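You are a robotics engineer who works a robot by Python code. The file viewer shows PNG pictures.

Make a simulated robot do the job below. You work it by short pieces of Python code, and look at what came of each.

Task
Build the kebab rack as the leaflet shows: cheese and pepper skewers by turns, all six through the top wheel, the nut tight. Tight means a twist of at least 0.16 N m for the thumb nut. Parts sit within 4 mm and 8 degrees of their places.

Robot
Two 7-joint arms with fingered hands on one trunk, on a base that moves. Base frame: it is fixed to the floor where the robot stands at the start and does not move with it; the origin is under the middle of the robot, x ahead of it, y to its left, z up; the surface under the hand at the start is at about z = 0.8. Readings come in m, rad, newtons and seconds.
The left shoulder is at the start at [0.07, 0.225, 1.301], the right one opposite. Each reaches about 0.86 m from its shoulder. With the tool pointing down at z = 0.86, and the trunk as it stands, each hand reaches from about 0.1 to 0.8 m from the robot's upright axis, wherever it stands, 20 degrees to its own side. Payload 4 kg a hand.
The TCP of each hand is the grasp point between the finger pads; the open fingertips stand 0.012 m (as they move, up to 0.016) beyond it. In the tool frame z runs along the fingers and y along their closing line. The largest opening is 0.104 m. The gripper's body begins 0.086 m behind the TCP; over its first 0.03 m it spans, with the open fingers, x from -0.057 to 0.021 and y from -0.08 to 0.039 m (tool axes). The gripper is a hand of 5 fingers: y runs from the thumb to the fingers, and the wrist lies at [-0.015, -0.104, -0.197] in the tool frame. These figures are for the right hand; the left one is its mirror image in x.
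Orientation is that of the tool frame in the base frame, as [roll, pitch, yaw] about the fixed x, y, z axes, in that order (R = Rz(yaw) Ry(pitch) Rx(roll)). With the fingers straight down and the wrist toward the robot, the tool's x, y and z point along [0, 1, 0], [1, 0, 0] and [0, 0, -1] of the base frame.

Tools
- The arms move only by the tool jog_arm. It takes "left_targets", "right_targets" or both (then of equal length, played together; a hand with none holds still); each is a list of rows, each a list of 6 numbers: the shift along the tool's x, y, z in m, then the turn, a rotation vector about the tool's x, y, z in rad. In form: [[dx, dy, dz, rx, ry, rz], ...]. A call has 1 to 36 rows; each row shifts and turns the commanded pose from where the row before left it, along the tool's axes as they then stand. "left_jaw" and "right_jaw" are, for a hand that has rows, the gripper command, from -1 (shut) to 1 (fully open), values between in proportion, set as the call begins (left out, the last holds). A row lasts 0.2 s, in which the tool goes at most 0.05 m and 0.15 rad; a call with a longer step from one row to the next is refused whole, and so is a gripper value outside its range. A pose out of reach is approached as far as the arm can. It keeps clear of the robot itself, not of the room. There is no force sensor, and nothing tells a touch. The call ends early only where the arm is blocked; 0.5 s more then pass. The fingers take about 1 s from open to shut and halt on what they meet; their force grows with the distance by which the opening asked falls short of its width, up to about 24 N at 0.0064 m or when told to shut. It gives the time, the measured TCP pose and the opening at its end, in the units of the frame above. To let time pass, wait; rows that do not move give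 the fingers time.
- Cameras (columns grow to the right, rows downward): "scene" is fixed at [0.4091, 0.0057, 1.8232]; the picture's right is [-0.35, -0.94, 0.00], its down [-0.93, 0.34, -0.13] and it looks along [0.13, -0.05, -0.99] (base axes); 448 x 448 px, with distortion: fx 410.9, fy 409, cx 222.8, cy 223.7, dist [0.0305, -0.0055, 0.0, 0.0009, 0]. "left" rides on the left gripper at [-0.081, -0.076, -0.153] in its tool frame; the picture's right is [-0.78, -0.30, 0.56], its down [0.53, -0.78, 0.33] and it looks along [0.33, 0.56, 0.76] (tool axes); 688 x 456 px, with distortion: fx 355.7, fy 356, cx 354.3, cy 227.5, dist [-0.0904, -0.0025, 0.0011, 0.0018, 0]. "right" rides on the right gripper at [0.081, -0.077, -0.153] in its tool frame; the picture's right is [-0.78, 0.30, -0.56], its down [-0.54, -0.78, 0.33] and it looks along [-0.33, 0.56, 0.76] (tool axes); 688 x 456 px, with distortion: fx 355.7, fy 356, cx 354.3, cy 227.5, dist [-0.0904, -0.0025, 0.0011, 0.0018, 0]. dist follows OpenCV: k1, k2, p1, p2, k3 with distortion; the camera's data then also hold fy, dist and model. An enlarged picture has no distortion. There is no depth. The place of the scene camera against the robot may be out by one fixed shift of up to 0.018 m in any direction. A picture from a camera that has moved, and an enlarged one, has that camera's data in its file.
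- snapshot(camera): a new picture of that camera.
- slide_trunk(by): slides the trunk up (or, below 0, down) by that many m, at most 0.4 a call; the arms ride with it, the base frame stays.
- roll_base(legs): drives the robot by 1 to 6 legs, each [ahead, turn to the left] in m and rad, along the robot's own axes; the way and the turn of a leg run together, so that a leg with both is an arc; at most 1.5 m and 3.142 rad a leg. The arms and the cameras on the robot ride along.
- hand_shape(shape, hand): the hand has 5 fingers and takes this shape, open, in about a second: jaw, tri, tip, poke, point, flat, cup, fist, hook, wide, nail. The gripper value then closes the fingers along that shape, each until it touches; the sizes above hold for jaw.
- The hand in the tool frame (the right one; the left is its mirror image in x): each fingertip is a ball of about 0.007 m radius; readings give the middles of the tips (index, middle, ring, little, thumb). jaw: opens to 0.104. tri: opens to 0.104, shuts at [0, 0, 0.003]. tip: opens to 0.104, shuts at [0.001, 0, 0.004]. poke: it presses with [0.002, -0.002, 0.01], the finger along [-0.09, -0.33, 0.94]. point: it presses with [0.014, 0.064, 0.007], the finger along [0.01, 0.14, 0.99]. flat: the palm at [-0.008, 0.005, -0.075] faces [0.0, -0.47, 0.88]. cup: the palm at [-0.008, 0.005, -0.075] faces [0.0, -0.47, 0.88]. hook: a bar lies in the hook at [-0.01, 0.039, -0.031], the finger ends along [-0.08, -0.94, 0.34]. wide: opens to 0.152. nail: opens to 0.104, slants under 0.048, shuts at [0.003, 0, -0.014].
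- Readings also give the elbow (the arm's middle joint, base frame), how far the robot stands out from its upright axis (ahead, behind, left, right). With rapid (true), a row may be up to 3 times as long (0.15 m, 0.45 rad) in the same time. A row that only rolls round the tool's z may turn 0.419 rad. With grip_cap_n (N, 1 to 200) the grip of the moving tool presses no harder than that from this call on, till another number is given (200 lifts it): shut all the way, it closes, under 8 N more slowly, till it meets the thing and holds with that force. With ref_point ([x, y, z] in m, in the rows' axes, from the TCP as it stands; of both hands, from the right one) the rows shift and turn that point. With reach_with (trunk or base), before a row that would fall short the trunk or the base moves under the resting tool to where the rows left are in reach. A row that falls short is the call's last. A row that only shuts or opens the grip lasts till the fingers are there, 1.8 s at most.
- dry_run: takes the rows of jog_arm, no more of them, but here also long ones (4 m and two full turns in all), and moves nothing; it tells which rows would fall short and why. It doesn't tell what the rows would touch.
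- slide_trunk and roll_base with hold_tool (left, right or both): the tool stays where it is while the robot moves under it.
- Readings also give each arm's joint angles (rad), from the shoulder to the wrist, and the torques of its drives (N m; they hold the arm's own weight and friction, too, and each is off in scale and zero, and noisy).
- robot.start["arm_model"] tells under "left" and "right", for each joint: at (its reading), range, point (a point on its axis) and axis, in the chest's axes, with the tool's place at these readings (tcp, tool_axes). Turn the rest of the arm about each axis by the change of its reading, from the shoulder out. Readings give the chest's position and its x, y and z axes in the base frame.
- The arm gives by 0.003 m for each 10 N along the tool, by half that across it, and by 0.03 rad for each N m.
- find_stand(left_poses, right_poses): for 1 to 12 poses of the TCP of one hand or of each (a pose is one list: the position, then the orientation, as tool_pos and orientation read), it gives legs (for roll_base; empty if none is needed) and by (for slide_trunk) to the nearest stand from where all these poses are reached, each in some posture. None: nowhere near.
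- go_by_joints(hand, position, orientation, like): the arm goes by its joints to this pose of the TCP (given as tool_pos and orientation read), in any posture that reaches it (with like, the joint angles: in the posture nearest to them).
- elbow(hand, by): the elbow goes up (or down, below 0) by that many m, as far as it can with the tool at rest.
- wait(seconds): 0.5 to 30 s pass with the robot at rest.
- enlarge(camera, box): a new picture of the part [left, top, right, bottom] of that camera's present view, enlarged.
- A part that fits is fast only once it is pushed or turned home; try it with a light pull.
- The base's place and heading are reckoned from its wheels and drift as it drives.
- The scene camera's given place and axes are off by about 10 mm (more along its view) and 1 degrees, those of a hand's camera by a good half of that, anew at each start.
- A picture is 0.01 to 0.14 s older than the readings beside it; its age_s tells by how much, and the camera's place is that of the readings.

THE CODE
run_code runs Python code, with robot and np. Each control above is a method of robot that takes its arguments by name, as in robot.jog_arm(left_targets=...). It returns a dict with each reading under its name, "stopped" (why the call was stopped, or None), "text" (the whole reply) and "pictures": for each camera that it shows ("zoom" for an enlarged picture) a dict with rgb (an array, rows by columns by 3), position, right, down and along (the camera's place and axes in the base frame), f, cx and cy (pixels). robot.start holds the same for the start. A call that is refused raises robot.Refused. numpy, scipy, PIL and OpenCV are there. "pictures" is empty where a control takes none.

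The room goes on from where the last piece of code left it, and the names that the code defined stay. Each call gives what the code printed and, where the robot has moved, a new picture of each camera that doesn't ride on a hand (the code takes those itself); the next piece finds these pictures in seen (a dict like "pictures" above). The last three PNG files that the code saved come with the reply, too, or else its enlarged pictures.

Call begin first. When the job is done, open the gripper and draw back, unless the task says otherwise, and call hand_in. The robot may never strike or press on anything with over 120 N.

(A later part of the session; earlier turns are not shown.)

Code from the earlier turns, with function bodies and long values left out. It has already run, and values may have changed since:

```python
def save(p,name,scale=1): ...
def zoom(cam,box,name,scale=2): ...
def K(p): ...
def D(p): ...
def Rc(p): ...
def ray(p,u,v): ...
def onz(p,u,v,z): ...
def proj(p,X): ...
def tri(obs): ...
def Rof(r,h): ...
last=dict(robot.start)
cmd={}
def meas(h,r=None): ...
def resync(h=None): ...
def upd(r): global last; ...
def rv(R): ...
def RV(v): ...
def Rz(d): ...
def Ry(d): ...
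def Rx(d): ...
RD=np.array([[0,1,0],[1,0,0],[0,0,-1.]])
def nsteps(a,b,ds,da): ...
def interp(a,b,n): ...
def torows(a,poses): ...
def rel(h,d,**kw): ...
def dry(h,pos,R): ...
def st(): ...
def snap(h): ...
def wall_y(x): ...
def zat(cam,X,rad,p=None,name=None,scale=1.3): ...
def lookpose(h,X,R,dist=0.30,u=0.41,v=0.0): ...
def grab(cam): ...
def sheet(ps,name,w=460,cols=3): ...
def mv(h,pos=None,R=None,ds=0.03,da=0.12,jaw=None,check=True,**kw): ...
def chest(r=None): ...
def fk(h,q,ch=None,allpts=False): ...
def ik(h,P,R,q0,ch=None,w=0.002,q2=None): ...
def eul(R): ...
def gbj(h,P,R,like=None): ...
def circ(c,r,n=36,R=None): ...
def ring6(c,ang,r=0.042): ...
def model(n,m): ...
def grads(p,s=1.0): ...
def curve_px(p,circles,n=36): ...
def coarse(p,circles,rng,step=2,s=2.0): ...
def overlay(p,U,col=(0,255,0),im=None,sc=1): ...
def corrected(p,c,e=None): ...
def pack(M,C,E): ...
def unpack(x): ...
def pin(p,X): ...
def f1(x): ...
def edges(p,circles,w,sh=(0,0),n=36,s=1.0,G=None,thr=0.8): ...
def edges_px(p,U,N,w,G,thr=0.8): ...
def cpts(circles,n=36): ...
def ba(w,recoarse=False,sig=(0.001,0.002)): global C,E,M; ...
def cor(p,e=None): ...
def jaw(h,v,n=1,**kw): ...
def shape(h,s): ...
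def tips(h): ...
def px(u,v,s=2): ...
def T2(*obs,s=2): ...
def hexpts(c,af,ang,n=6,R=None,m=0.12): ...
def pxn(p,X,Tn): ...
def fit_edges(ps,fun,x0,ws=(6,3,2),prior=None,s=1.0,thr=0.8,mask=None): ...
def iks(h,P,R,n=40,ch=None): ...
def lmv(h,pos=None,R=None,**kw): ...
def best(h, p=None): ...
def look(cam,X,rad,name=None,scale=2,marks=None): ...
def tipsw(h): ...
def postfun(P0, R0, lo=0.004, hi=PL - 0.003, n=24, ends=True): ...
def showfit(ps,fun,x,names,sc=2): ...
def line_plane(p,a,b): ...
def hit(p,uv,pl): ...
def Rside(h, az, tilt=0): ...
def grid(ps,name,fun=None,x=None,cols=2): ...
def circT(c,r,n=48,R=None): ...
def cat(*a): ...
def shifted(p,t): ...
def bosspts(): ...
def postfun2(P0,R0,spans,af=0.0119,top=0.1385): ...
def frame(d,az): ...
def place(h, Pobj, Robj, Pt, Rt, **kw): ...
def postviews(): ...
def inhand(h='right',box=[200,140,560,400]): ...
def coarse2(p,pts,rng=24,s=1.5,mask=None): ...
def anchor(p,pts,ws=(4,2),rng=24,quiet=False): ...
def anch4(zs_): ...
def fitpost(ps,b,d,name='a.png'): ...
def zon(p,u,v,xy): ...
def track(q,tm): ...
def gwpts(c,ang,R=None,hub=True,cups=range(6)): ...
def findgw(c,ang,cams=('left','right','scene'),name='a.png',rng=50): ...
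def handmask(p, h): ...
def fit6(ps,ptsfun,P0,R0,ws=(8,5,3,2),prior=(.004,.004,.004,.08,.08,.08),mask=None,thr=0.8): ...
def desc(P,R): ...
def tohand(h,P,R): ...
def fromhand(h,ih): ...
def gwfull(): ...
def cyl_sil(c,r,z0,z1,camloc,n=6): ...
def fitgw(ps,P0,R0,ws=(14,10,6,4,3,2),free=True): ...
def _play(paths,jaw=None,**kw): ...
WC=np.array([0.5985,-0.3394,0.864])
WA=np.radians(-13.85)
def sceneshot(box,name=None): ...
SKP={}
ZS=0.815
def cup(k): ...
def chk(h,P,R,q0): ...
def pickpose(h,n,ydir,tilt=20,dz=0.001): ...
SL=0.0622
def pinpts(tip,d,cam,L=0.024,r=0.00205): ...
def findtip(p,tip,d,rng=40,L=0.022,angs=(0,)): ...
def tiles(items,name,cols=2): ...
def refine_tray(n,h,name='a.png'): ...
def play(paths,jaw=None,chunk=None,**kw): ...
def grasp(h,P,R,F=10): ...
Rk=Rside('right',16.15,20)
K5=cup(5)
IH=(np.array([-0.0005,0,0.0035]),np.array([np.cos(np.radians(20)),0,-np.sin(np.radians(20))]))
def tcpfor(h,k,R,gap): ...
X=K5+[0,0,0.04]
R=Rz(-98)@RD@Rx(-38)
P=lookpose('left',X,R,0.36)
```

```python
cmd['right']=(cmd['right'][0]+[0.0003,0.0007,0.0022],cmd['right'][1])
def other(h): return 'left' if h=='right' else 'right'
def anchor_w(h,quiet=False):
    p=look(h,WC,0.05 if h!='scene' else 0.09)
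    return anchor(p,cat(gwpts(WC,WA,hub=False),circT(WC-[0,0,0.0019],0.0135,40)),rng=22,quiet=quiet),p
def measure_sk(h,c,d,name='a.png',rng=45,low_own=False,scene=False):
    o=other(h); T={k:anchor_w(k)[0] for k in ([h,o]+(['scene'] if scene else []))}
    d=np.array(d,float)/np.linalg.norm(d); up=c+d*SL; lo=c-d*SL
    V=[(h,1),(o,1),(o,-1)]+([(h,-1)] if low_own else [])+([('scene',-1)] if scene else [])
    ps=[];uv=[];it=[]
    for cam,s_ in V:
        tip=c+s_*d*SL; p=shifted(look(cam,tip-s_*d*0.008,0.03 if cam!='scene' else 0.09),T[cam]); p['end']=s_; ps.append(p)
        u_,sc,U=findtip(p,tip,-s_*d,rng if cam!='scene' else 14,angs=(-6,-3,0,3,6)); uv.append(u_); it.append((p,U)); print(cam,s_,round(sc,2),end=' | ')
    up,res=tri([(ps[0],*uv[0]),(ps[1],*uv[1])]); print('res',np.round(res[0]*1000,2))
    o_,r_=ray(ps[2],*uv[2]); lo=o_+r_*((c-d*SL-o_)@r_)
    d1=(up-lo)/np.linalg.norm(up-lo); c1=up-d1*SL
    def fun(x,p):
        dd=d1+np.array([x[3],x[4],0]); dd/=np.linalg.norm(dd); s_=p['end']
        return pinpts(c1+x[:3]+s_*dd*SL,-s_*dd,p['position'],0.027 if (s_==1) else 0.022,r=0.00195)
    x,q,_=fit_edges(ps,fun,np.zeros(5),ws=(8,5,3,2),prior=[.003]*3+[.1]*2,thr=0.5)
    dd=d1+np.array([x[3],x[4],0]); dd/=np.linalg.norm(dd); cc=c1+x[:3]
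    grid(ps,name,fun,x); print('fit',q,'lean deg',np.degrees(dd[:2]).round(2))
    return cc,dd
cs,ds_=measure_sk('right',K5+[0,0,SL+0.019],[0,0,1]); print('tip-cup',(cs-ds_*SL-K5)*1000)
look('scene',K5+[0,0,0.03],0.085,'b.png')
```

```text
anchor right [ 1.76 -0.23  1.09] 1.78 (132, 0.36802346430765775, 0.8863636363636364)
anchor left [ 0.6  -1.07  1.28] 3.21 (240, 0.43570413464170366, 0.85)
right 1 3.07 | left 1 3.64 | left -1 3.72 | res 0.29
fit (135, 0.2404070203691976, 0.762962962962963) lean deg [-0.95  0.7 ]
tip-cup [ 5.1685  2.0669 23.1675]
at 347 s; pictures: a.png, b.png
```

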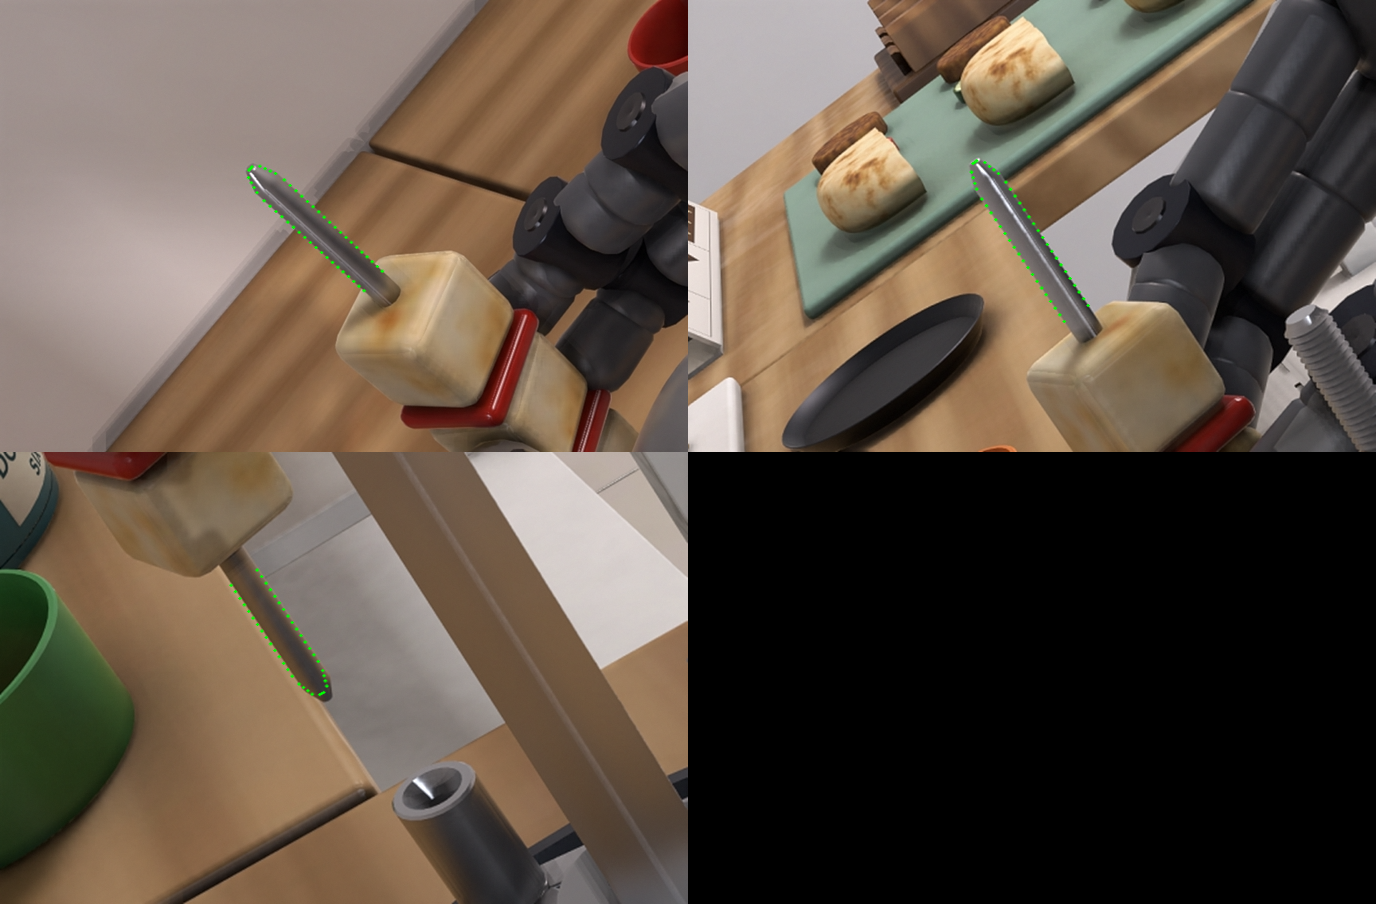

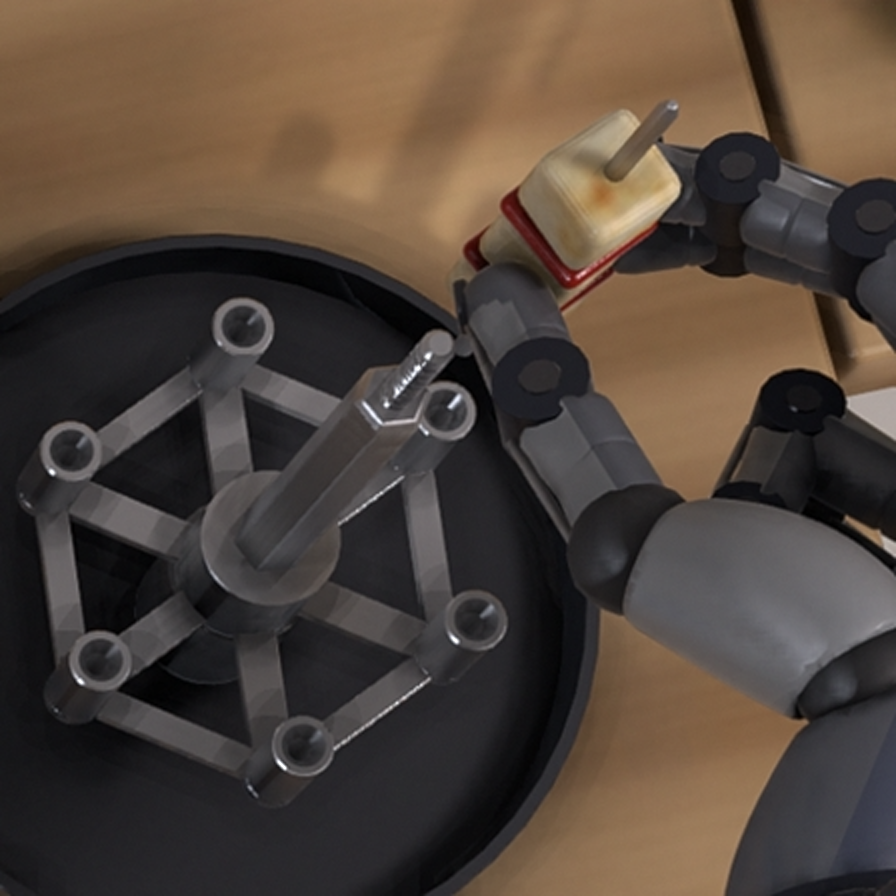

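```python
SL=0.0627
def alignd(d):
    ax=np.cross(d,[0,0,1.]); s=np.linalg.norm(ax); return np.eye(3) if s<1e-9 else RV(ax/s*np.arcsin(s))
def toskew(h,cs,ds_,k,gap,off=(0,0,0)):
    return place(h,cs,np.eye(3),cup(k)+[0,0,SL+gap]+np.array(off),alignd(ds_),ds=0.005,da=0.03)
print(toskew('right',cs,ds_,5,0.004))
cs,ds_=measure_sk('right',K5+[0,0,SL+0.004],[0,0,1],rng=25); print('tip-cup',(cs-ds_*SL-K5)*1000)
look('scene',K5+[0,0,0.0],0.085,'b.png')
```

```text
True
anchor right [2.4  0.11 1.65] 1.74 (141, 0.4391774879291758, 0.8297872340425532)
anchor left [ 0.56 -1.06  1.28] 2.98 (234, 0.47142836217881007, 0.8290598290598291)
right 1 3.55 | left 1 3.88 | left -1 4.0 | res 0.13
fit (135, 0.2549106612462736, 0.9185185185185185) lean deg [-0.13 -0.01]
tip-cup [-0.0034 -0.3398  3.3776]
at 349 s; pictures: scene, a.png, b.png
```

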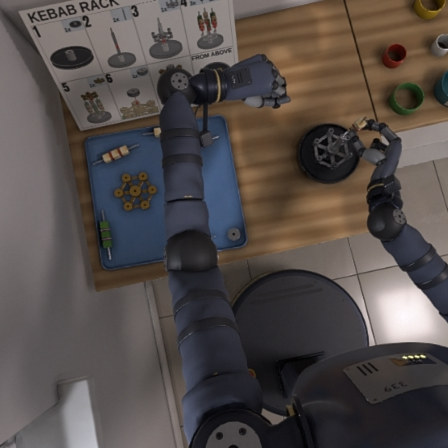

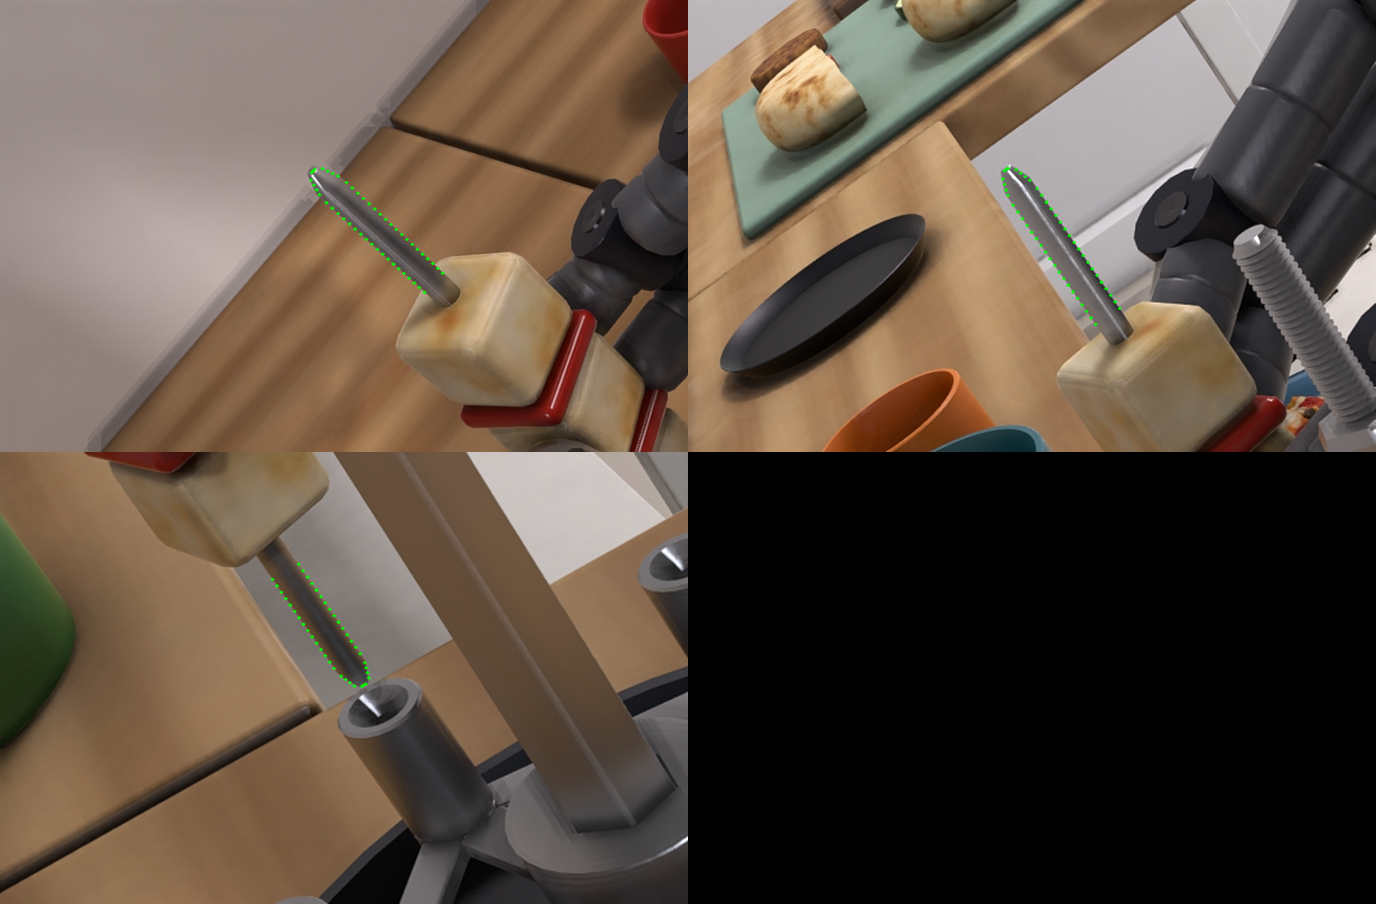

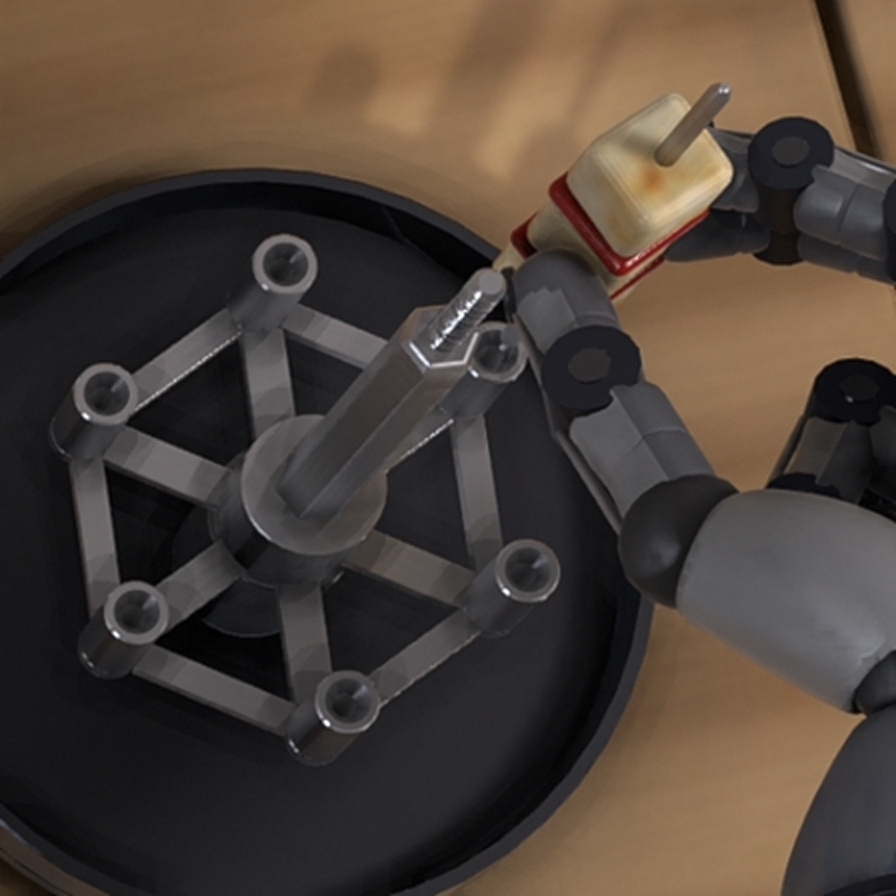

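```python
def insert(h,k,steps,stop=0.35):
    o=other(h); To=anchor_w(o,True)[0]; top=cup(k)+[0,0,2*SL+0.0035]; it=[]
    def uptip(g):
        p=shifted(look(o,g-[0,0,0.008],0.03),To); u_,sc,U=findtip(p,g,np.array([0,0,-1.]),35,angs=(-3,0,3)); return zon(p,*u_,cup(k)),sc,(p,U)
    top,sc,i_=uptip(top)
    for dz in steps:
        rel(h,[0,0,-dz],ds=0.002); X,sc,i_=uptip(top-[0,0,dz*0.6]); print('depth %.1f'%((cup(k)[2]+2*SL-X[2])*1000),'lat',((X-cup(k))[:2]*1000).round(1),round(sc,1),last[h+'_joint torques'],last[h+'_width'])
        moved=top[2]-X[2]; top=X
        if moved<stop*dz: break
    tiles([i_,(look(o,cup(k)+[0,0,0.01],0.04),[])],'a.png')
insert('right',5,[0.009,0.007,0.005,0.002,0.002,0.002,0.002])
```

```text
depth 5.5 lat [-0.  0.] 3.8 [4.96, 0.06, 1.03, 7.14, -1.01, 0.59, -0.01] 0.0142
depth 12.2 lat [ 1.5 -0.2] 3.6 [5.33, -0.48, 1.5, 7.12, -0.91, 0.48, 0.0] 0.0142
depth 18.6 lat [ 0.5 -0.1] 3.5 [5.35, -0.3, 1.49, 6.95, -0.96, 0.52, 0.09] 0.0142
depth 19.2 lat [ 0.5 -0.1] 3.5 [5.47, -0.1, 1.43, 6.82, -0.99, 0.52, 0.03] 0.0142
at 353 s; pictures: scene, a.png
```

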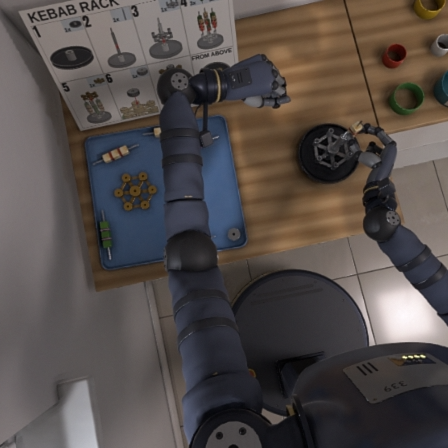

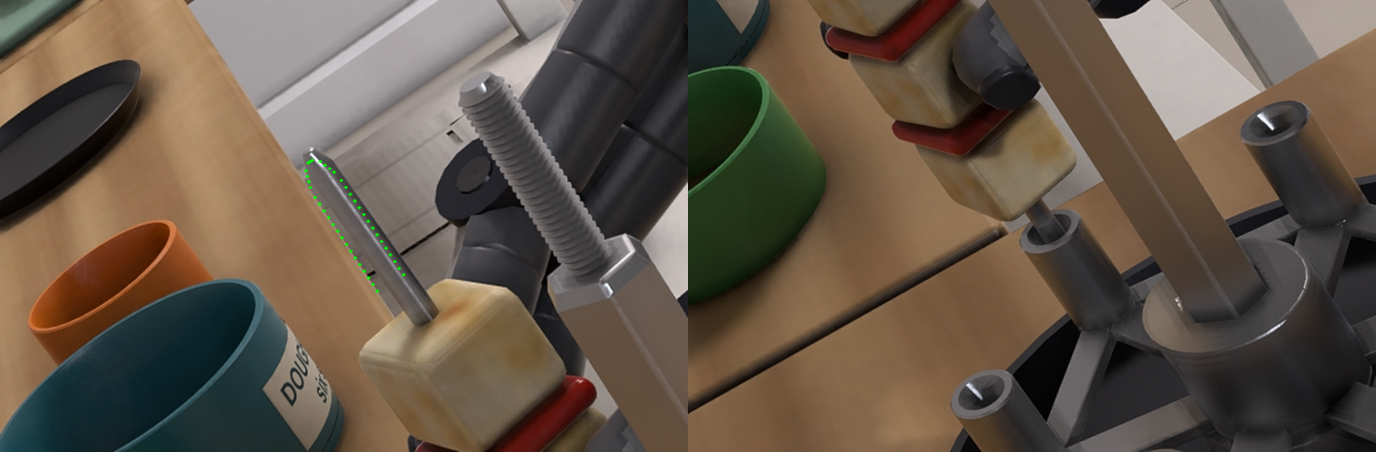

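```python
def vforce(h,t0):
    # upward force on the hand from the change of drive torques
    q=last[h+'_joint angles']; P=fk(h,q)[0]; J=[]
    for i in range(7):
        q2=np.array(q,float); q2[i]+=1e-4; J.append((fk(h,q2)[0]-P)/1e-4)
    J=np.array(J); dt=np.array(last[h+'_joint torques'])-np.array(t0); w=1/np.array([.45,.45,.3,.3,.1,.1,.07])
    return -np.linalg.lstsq(J*w[:,None],dt*w,rcond=None)[0]
def pushdown(h,k,n=6,dz=0.0015,F=3.0,t0=None):
    o=other(h); t0=t0 if t0 is not None else last[h+'_joint torques']; g=cup(k)+[0,0,2*SL-0.02]
    q0=look(o,g,0.03); u0=proj(q0,g-[0,0,0.003])[0].astype(int); tm=q0['rgb'][u0[1]-22:u0[1]+22,u0[0]-22:u0[0]+22]
    for i in range(n):
        rel(h,[0,0,-dz],ds=0.002); f=vforce(h,t0); print(cmd[h][0][2].round(4),meas(h)[0][2],f.round(1),last[h+'_width'])
        if f[2]>F: break
pushdown('right',5)
grid([look('left',cup(5)+[0,0,0.10],0.03),look('left',cup(5)+[0,0,0.01],0.03)],'a.png')
```

```text
0.905 0.9048 [-1.5  0.1  1.2] 0.0142
0.9035 0.9026 [ 2.5 -0.9  1.6] 0.0142
0.902 0.9028 [ 0.7 -1.2  4.2] 0.0142
at 355 s; pictures: scene, a.png
```

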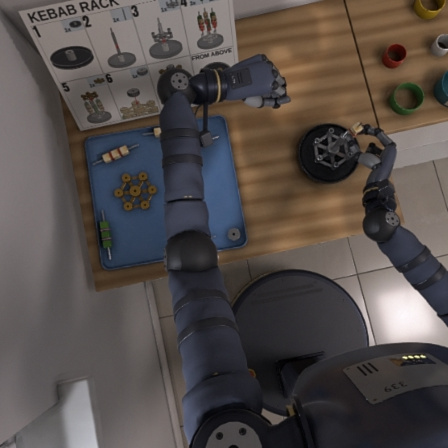

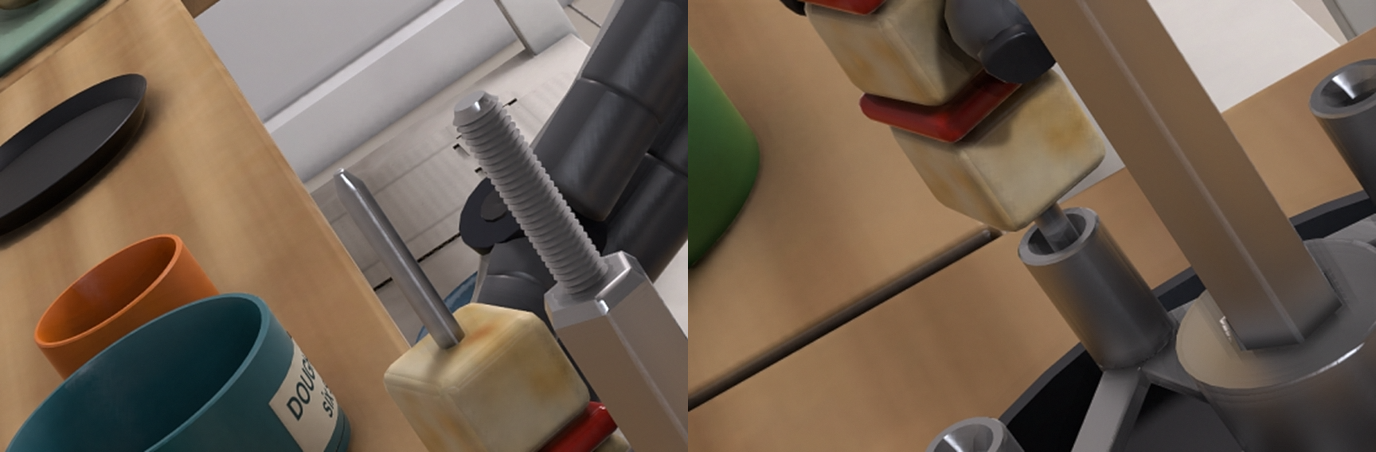

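```python
def release(h,w=-0.45,back=0.05):
    rel(h,[0,0,0.0012]); jaw(h,w,grip_cap_n=200); print(last[h+'_width'])
    z=cmd[h][1][:,2].copy(); z[2]=0; z/=np.linalg.norm(z)
    return lmv(h,cmd[h][0]-z*back+[0,0,0.005],ds=0.01)
print(release('right'))
def standing(h,k,name='a.png'):
    c=cup(k)+[0,0,SL-0.022]
    cs,ds_=measure_sk(h,c,[0,0,1],name,rng=45); print('tip-cup',(cs-ds_*SL-cup(k))*1000,'top',(cs+ds_*SL-cup(k))*1000)
def toptips(ks,cams=('left','right'),name='a.png',rng=50):
    T={h:anchor_w(h,True)[0] for h in cams}; it=[]; out={}
    for k in ks:
        g=cup(k)+[0,0,2*SL-0.022]; ob=[]
        for h in cams:
            p=look(h,g-[0,0,0.008],0.03 if h!='scene' else 0.09)
            if p is None: continue
            p=shifted(p,T[h]); u_,sc,U=findtip(p,g,np.array([0,0,-1.]),rng if h!='scene' else 20,angs=(-4,0,4)); ob.append((p,*u_)); it.append((p,U))
        X,r=tri(ob); out[k]=X; print(k,((X-cup(k))*1000).round(1),np.round(np.array(r)*1000,2))
    tiles(it,name,cols=len(cams) if len(ks)<4 else 2*len(cams)); return out
toptips([5])
look('left',WC+[0,0,0.04],0.08,'b.png',1.5)
```

```text
0.0266
True
5 [ -3.7   1.  104.7] [0.16 0.16]
at 358 s; pictures: scene, a.png, b.png
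```

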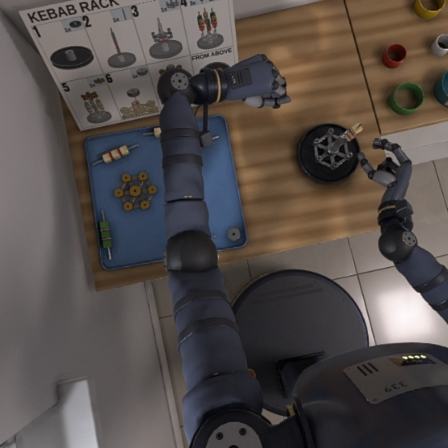

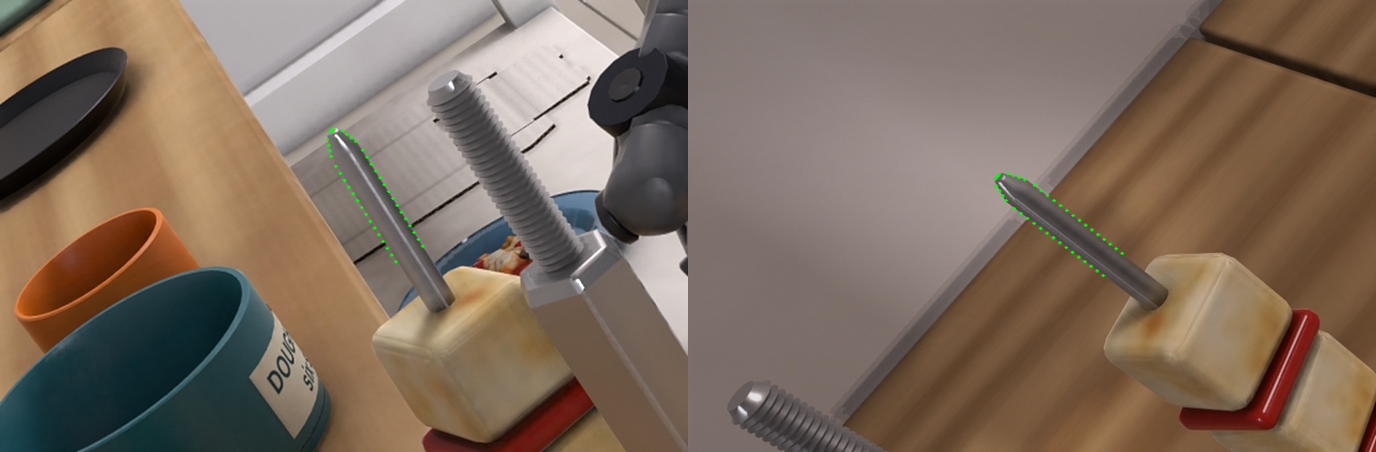

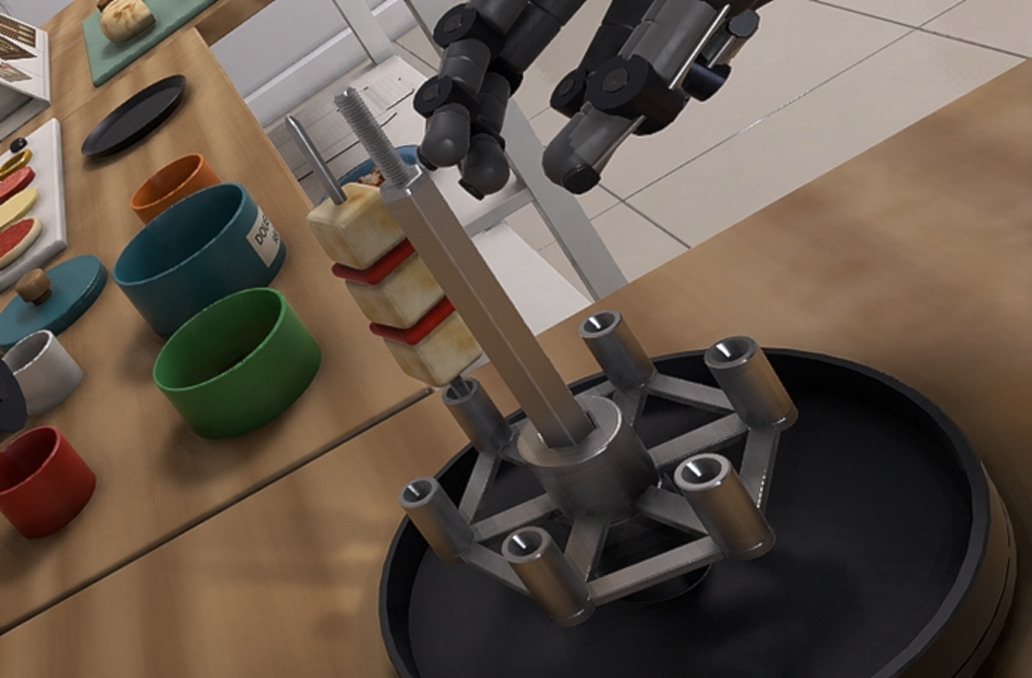

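```python
print(mv('right',[0.50,-0.43,0.96],Rside('right',30,25)))
print(lmv('left',[0.66,-0.05,1.03],Rz(-30)@RD@Rx(-15)))
shape('left','tri'); jaw('left',-0.42,grip_cap_n=200)
A_,B_=SKP['g3']; c=(A_+B_)/2; R=Rz(80.8)@RD@Rx(-10)
print(lmv('left',[0.60,0.12,0.97],Rz(40)@RD@Rx(-10))); print(lmv('left',[c[0],c[1]-0.02,0.88],R)); print(lmv('left',[c[0],c[1],0.855],R,ds=0.01)); st()
look('left',[c[0],c[1],0.825],0.075,'b.png',marks=np.linspace(A_,B_,13))
look('scene',[c[0],c[1],0.83],0.12,'c.png')
```

```text
True
True
True
True
True
left [0.5947 0.2444 0.858 ] err [0.17   0.3078 3.    ] [ 0.3795  0.1705 -0.0593] w 0.0313 
   q [0.105, 0.225, 0.103, 1.672, -0.607, -1.66, 1.34] elb [0.2514, 0.1289, 0.9816]
right [ 0.4992 -0.4286  0.9596] err [-0.8  1.4 -0.4] [ 0.182   0.0029 -0.0356] w 0.0266 
   q [-0.394, 0.677, -0.368, 2.222, -0.648, -0.73, 2.487] elb [0.0109, -0.5731, 1.0514]
t 375.5 chest [0.0861, -0.152, 1.3011] [0.0882, -0.1522, -0.152] [0.479, 0.27, 0.522, 0.503]
at 375 s; pictures: scene, b.png, c.png
```

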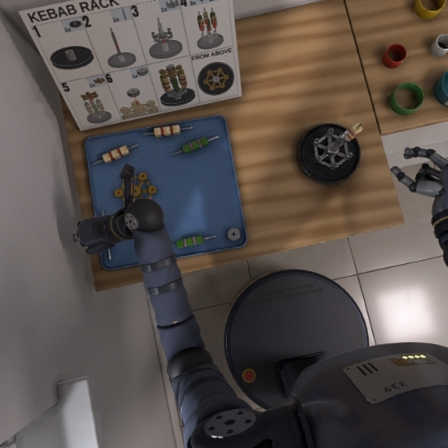

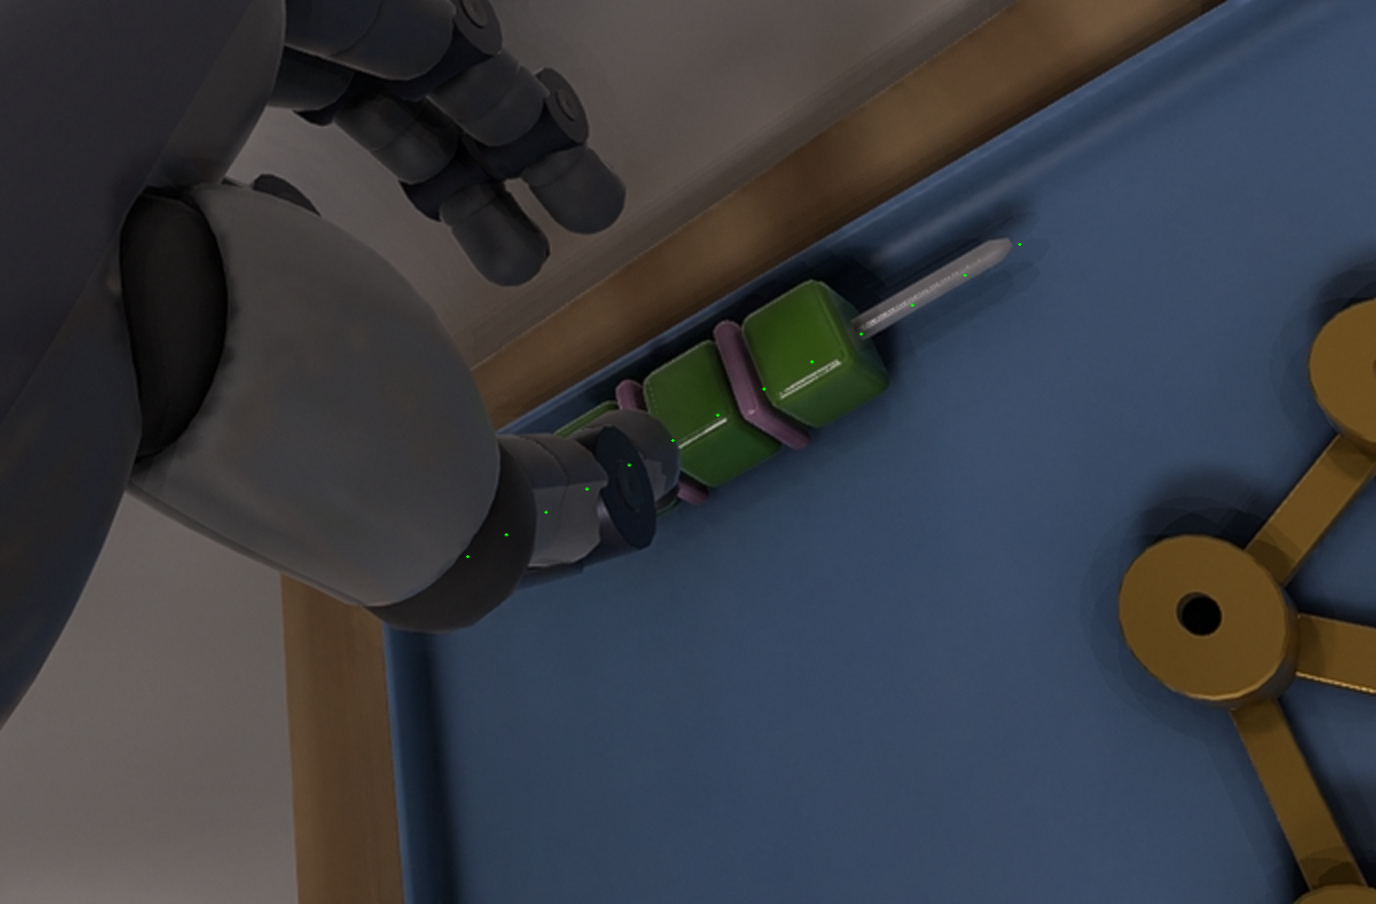

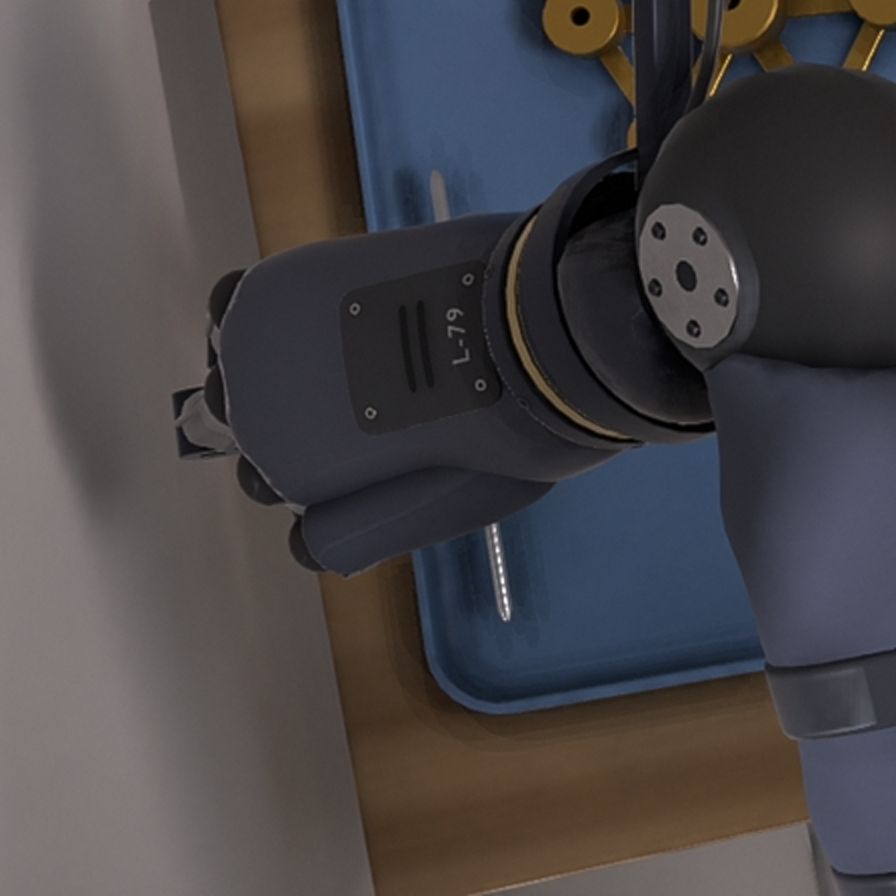

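```python
def trim(h,g=0.7):
    P,R=best(h); cmd[h]=(cmd[h][0]+g*(P-cmd[h][0]),cmd[h][1])
trim('left')
t0=last['left_joint torques']
print(lmv('left',[c[0]-0.0005,c[1]-0.0005,0.8222],R,ds=0.008),meas('left')[0],tipsw('left')[[0,1,4]],vforce('left',t0))
jaw('left',-1,grip_cap_n=4); print(last['left_width'],tips('left')[[0,1,4]].ravel()*1000)
a_=inhand('left',[200,170,500,400])
rel('left',[-0.004,-0.027,0],ds=0.005); print(last['left_width'],vforce('left',t0))
b_=inhand('left',[200,170,500,400])
jaw('left',-0.4,grip_cap_n=200); rel('left',[0,0,0.03],ds=0.01)
grid([a_,b_],'b.png')
SKP['g3']=(A_+[-0.004,-0.027,0],B_+[-0.004,-0.027,0]); o=refine_tray('g3','scene')
```

```text
True [0.5945 0.2431 0.8237] [[0.6073 0.2634 0.8237]
 [0.5888 0.2668 0.823 ]
 [0.5913 0.2208 0.8173]] [ 0.6508  1.49   -1.5509]
0.0169 [ -9.6  14.7   3.7   8.5  14.    4.5  -0.6 -18.    3.7]
0.0167 [ 0.6685  1.4665 -0.0564]
[-0.6307 -0.3591  0.    ] 2.76
[-0.3459 -3.1036  0.    ] 4.0
len 0.12503112999356847
at 383 s; pictures: scene, b.png, a.png
```

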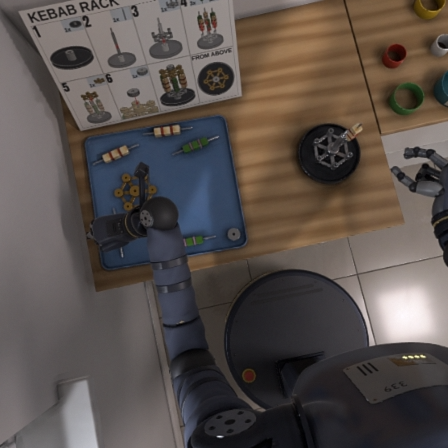

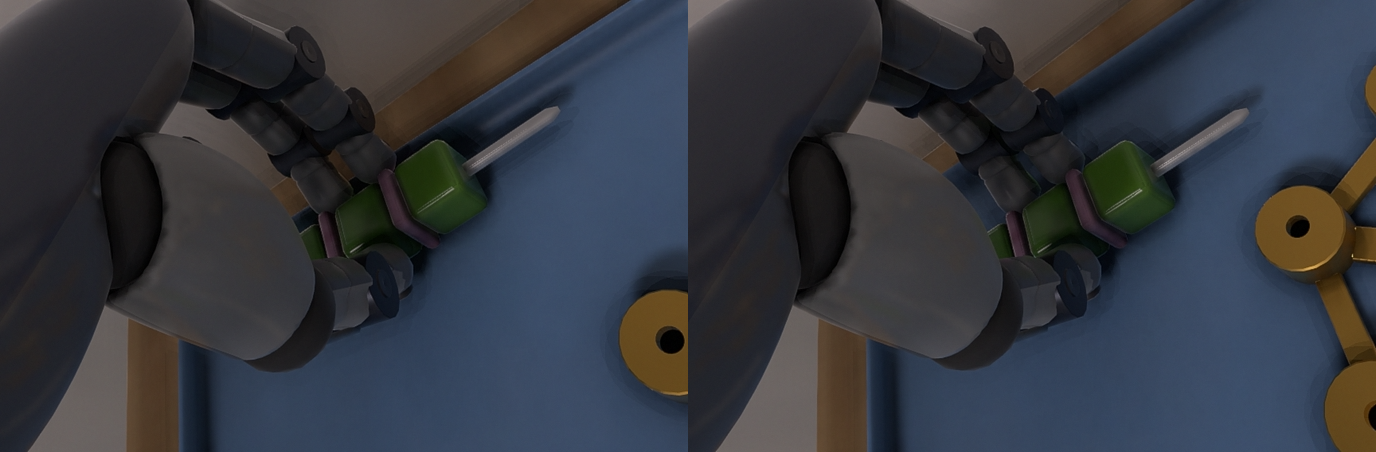

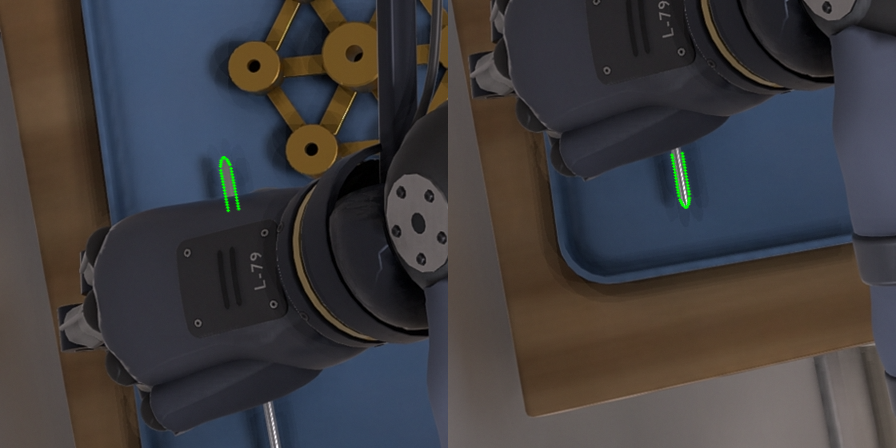

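```python
SKP['g3']=tuple(o)
P,R=pickpose('left','g3',80,tilt=0,dz=0.0); print(P)
print(lmv('left',P+[0,0,0.03],R)); trim('left')
grasp('left',P,R)
Rn=Rz(65)@RD; Pn=np.array([0.60,-0.015,P[2]])
print(lmv('left',[0.58,0.16,0.86],R,ds=0.02),lmv('left',Pn+[0,0,0.04],Rn,ds=0.02)); trim('left'); t0=last['left_joint torques']
print(lmv('left',Pn+[0,0,0.0005],Rn,ds=0.008),vforce('left',t0),last['left_width'])
jaw('left',-0.38,grip_cap_n=200); rel('left',[0,0,0.05],ds=0.015)
print(lmv('left',[0.62,0.06,1.0],Rz(15)@RD@Rx(-5)),lmv('left',[0.70,0.08,1.07],Rz(-35)@RD@Rx(-10)))
d=Rn[:,0]; c=Pn.copy(); c[2]=ZS; SKP['g3']=(c-d*SL,c+d*SL); o=refine_tray('g3','scene','b.png'); st()
```

```text
[0.59   0.2154 0.8183]
True
True [-0.0004 -0.0007 -0.0012] [8.69, 4.58, 1.37, 6.91, -0.75, 0.26, 0.15]
0.014 [ -8.1  15.2   4.2   8.8  14.2   5.   -0.5 -15.9   2. ]
0.014 [ -8.1  15.2   4.2   8.4  15.1   4.8  -0.5 -15.9   2. ]
0.0138 [ -8.1  15.2   4.2   8.7  14.    4.8  -0.5 -15.9   2. ]
True True
True [-0.2694 -0.3055  2.2072] 0.0124
ELBOW GUARD [0.3073, 0.2183, 1.037]
elbow lowered [0.3073, 0.2183, 1.037] -> [0.3092, 0.1218, 0.9999]
True True
[-0.7149 -0.4323  0.    ] 3.96
[-1.249  -1.8684  0.    ] 4.0
len 0.1252864185785945
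left [0.6999 0.0788 1.0698] err [-0.1 -1.2 -0.2] [ 0.1386 -0.1017 -0.2825] w 0.0328 
   q [0.485, 0.384, 0.22, 1.815, 0.756, -1.635, -0.422] elb [0.3656, 0.1618, 1.0377]
right [ 0.4992 -0.4285  0.9595] err [-0.8  1.5 -0.5] [ 0.182   0.0029 -0.0356] w 0.0266 
   q [-0.393, 0.677, -0.368, 2.224, -0.646, -0.731, 2.487] elb [0.0094, -0.5716, 1.0497]
t 404.9 chest [0.086, -0.1521, 1.3005] [0.0882, -0.1522, -0.152] [0.63, 0.27, 0.444, 0.504]
at 405 s; pictures: scene, a.png, b.png
```

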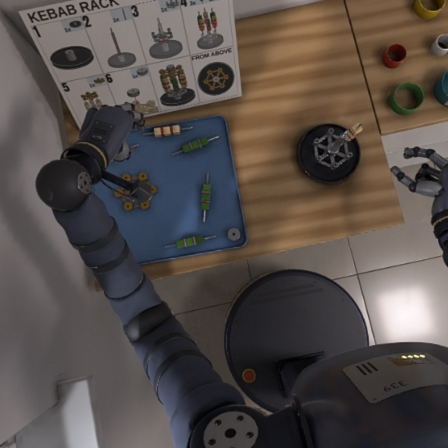

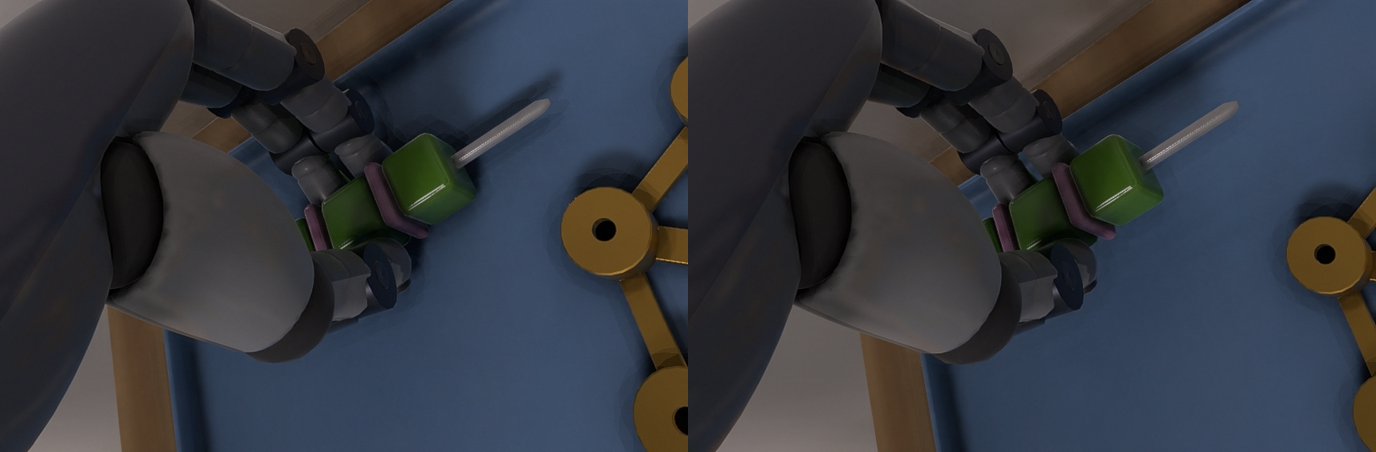

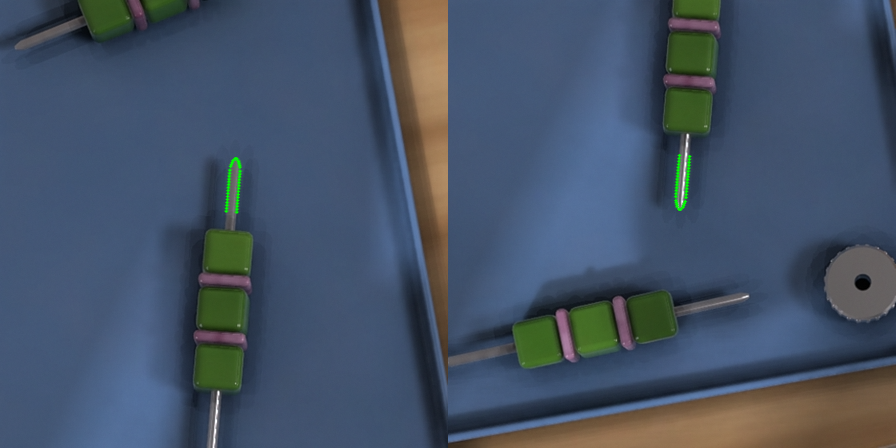

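```python
SKP['g3']=tuple(o)
P,R=pickpose('right','g3',65); jaw('right',-0.36)
print(mv('right',[0.49,-0.40,1.07],Rside('right',50,35)),mv('right',[0.55,-0.14,1.05],R),mv('right',P+[0,0,0.035],R)); trim('right'); st()
grasp('right',P,R)
```

```text
NOT MOVED right right hand would fall short: row 3 (row 3: joint 4 at its end (1 is at the shoulder); short by 0.008 m and 0.017 rad; the last pose is in reach with the trunk moved by 0.05 m; with reach_with the robot looks for a place from which the rows are in reach)
False True True
left [0.6995 0.0789 1.0694] err [-0.5 -1.1 -0.6] [ 0.1387 -0.1016 -0.1679] w 0.0328 
   q [0.485, 0.382, 0.22, 1.817, 0.754, -1.635, -0.421] elb [0.3652, 0.1594, 1.0406]
right [ 0.5968 -0.0158  0.8532] err [-0.8271  0.0823 -0.4507] [-0.1113 -0.3229 -0.1287] w 0.0311 
   q [0.96, -0.106, -1.628, 1.218, 0.497, -0.799, 0.227] elb [0.3946, -0.3706, 1.1116]
t 412.4 chest [0.0851, -0.1516, 1.2999] [0.0882, -0.1522, -0.152] [0.63, 0.27, 0.443, 0.308]
True [0.0001 0.0015 0.0009] [12.23, -4.55, 5.09, 2.67, -0.27, 0.45, -0.01]
0.0151 [  9.3  14.3   4.1  -8.1  13.9   3.8   0.9 -17.6   3.1]
0.0136 [  9.3  14.3   4.1  -7.6  14.4   4.1   0.1 -16.1   2.7]
0.0141 [  9.3  14.3   4.1  -8.5  13.6   3.8   0.4 -16.8   3.2]
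at 419 s; pictures: scene, a.png
```

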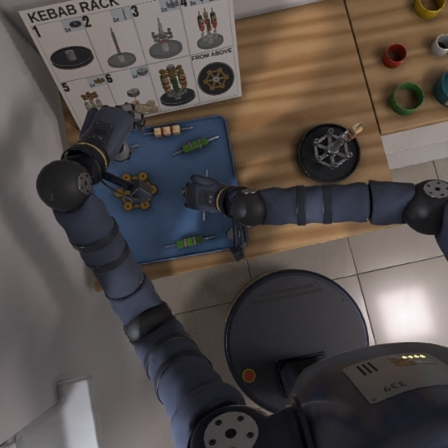

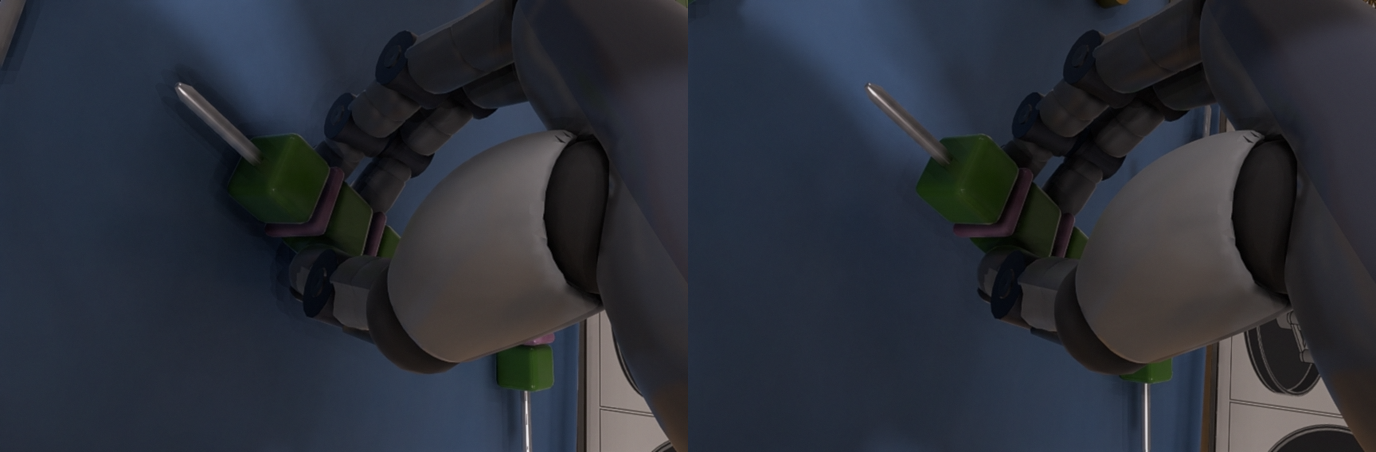

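```python
def handballs(h,held=False):
    s=1 if h=='right' else -1
    B=[(0,-22,3,9),(0,-33,-21,10),(0,-45,-55,16),(0,-35,-75,20),(9,23,3,8),(-9,23,3,8),(9,32,-12,9),(-9,36,-12,9),(9,38,-35,9),(-9,44,-35,9),(5,27,-80,14),(-20,27,-78,14),(-45,20,-80,14),(-27,23,-42,9),(-27,-3,-42,9),(-44,15,-50,9),(-40,-8,-58,9),
       (-15,-15,-110,36),(-15,-50,-135,38),(-15,-104,-197,58),(-15,-75,-160,45),(81,-77,-158,32),(45,-80,-165,18)]
    B=np.array(B,float)/1000; B[:,0]*=s
    if held:
        d=np.array([s*np.cos(np.radians(20)),0,-np.sin(np.radians(20))])
        B=np.vstack([B]+[[*(d*t+[0,0,0.0035]),0.015 if abs(t)<0.04 else 0.004] for t in (-.06,-.045,-.022,0,.022,.045,.06)])
    return B
def clearance(h,P,R,held=False):
    B=handballs(h,held); X=P+B[:,:3]@R.T; r=B[:,3]
    dr=np.linalg.norm(X[:,:2]-WC[:2],axis=1)-0.058; dz=X[:,2]-0.978
    rack=(np.sqrt(np.maximum(dr,0)**2+np.maximum(dz,0)**2)-r).min()
    tab=(X[:,2]-r-0.826).min(); wall=(wall_y(X[:,0])+0.012-X[:,1]-r).min()
    u_=(X[:,0]-0.8574)*0.99-(X[:,1]-0.094)*0.122; leaf=np.where((X[:,1]>-0.23)&(X[:,2]<1.12),(-u_+(X[:,2]-0.8)*0.35)*0.94-r,1).min()
    return np.array([rack,tab,wall,leaf])
def route(h,wps,held=False,minc=(0.02,0.0,0.02,0.02),**kw):
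    a=cmd[h]; ok=True
    for i,b in enumerate(wps):
        b=(np.array(b[0],float),b[1]); cs=np.array([clearance(h,*p,held) for p in [a]+interp(a,b,12)]); m=cs.min(0)
        if np.any((m<np.array(minc))&(m<cs[0]-0.002)): print('leg',i,'too close',m.round(3)); ok=False
        a=b
    if not ok: return False
    for i,b in enumerate(wps):
        if not lmv(h,np.array(b[0],float),b[1],**kw): print('route stopped at leg',i); return False
    return True
IH=(np.array([-0.0005,0,0.0035]),None)
Rk=Rside('right',46.15,20); k=4
ok=route('right',[([0.56,-0.12,1.02],Rside('right',110,50)),(tcpfor('right',k,Rk,0.145),Rk)],held=True); print(ok,last['right_width'])
if ok:
    X=cup(k)+[0,0,0.04]; R=Rz(-68)@RD@Rx(-38); P=lookpose('left',X,R,0.36); print(P)
    print(route('left',[(P,R)])); trim('right')
    print(mv('right',tcpfor('right',k,Rk,0.06)-0.004*Rk[:,1],Rk,ds=0.015)); st()
    look('left',cup(k)+[0,0,0.09],0.09,'b.png')
    cs,ds_=measure_sk('right',cup(k)+[0,0,SL+0.06]-0.004*Rk[:,1],[0,0,1]); print('tip-cup',(cs-ds_*SL-cup(k))*1000)
```

```text
leg 1 too close [0.013 0.135 0.389 0.268]
False 0.0141
at 419 s; pictures: none, as the robot has not moved
```

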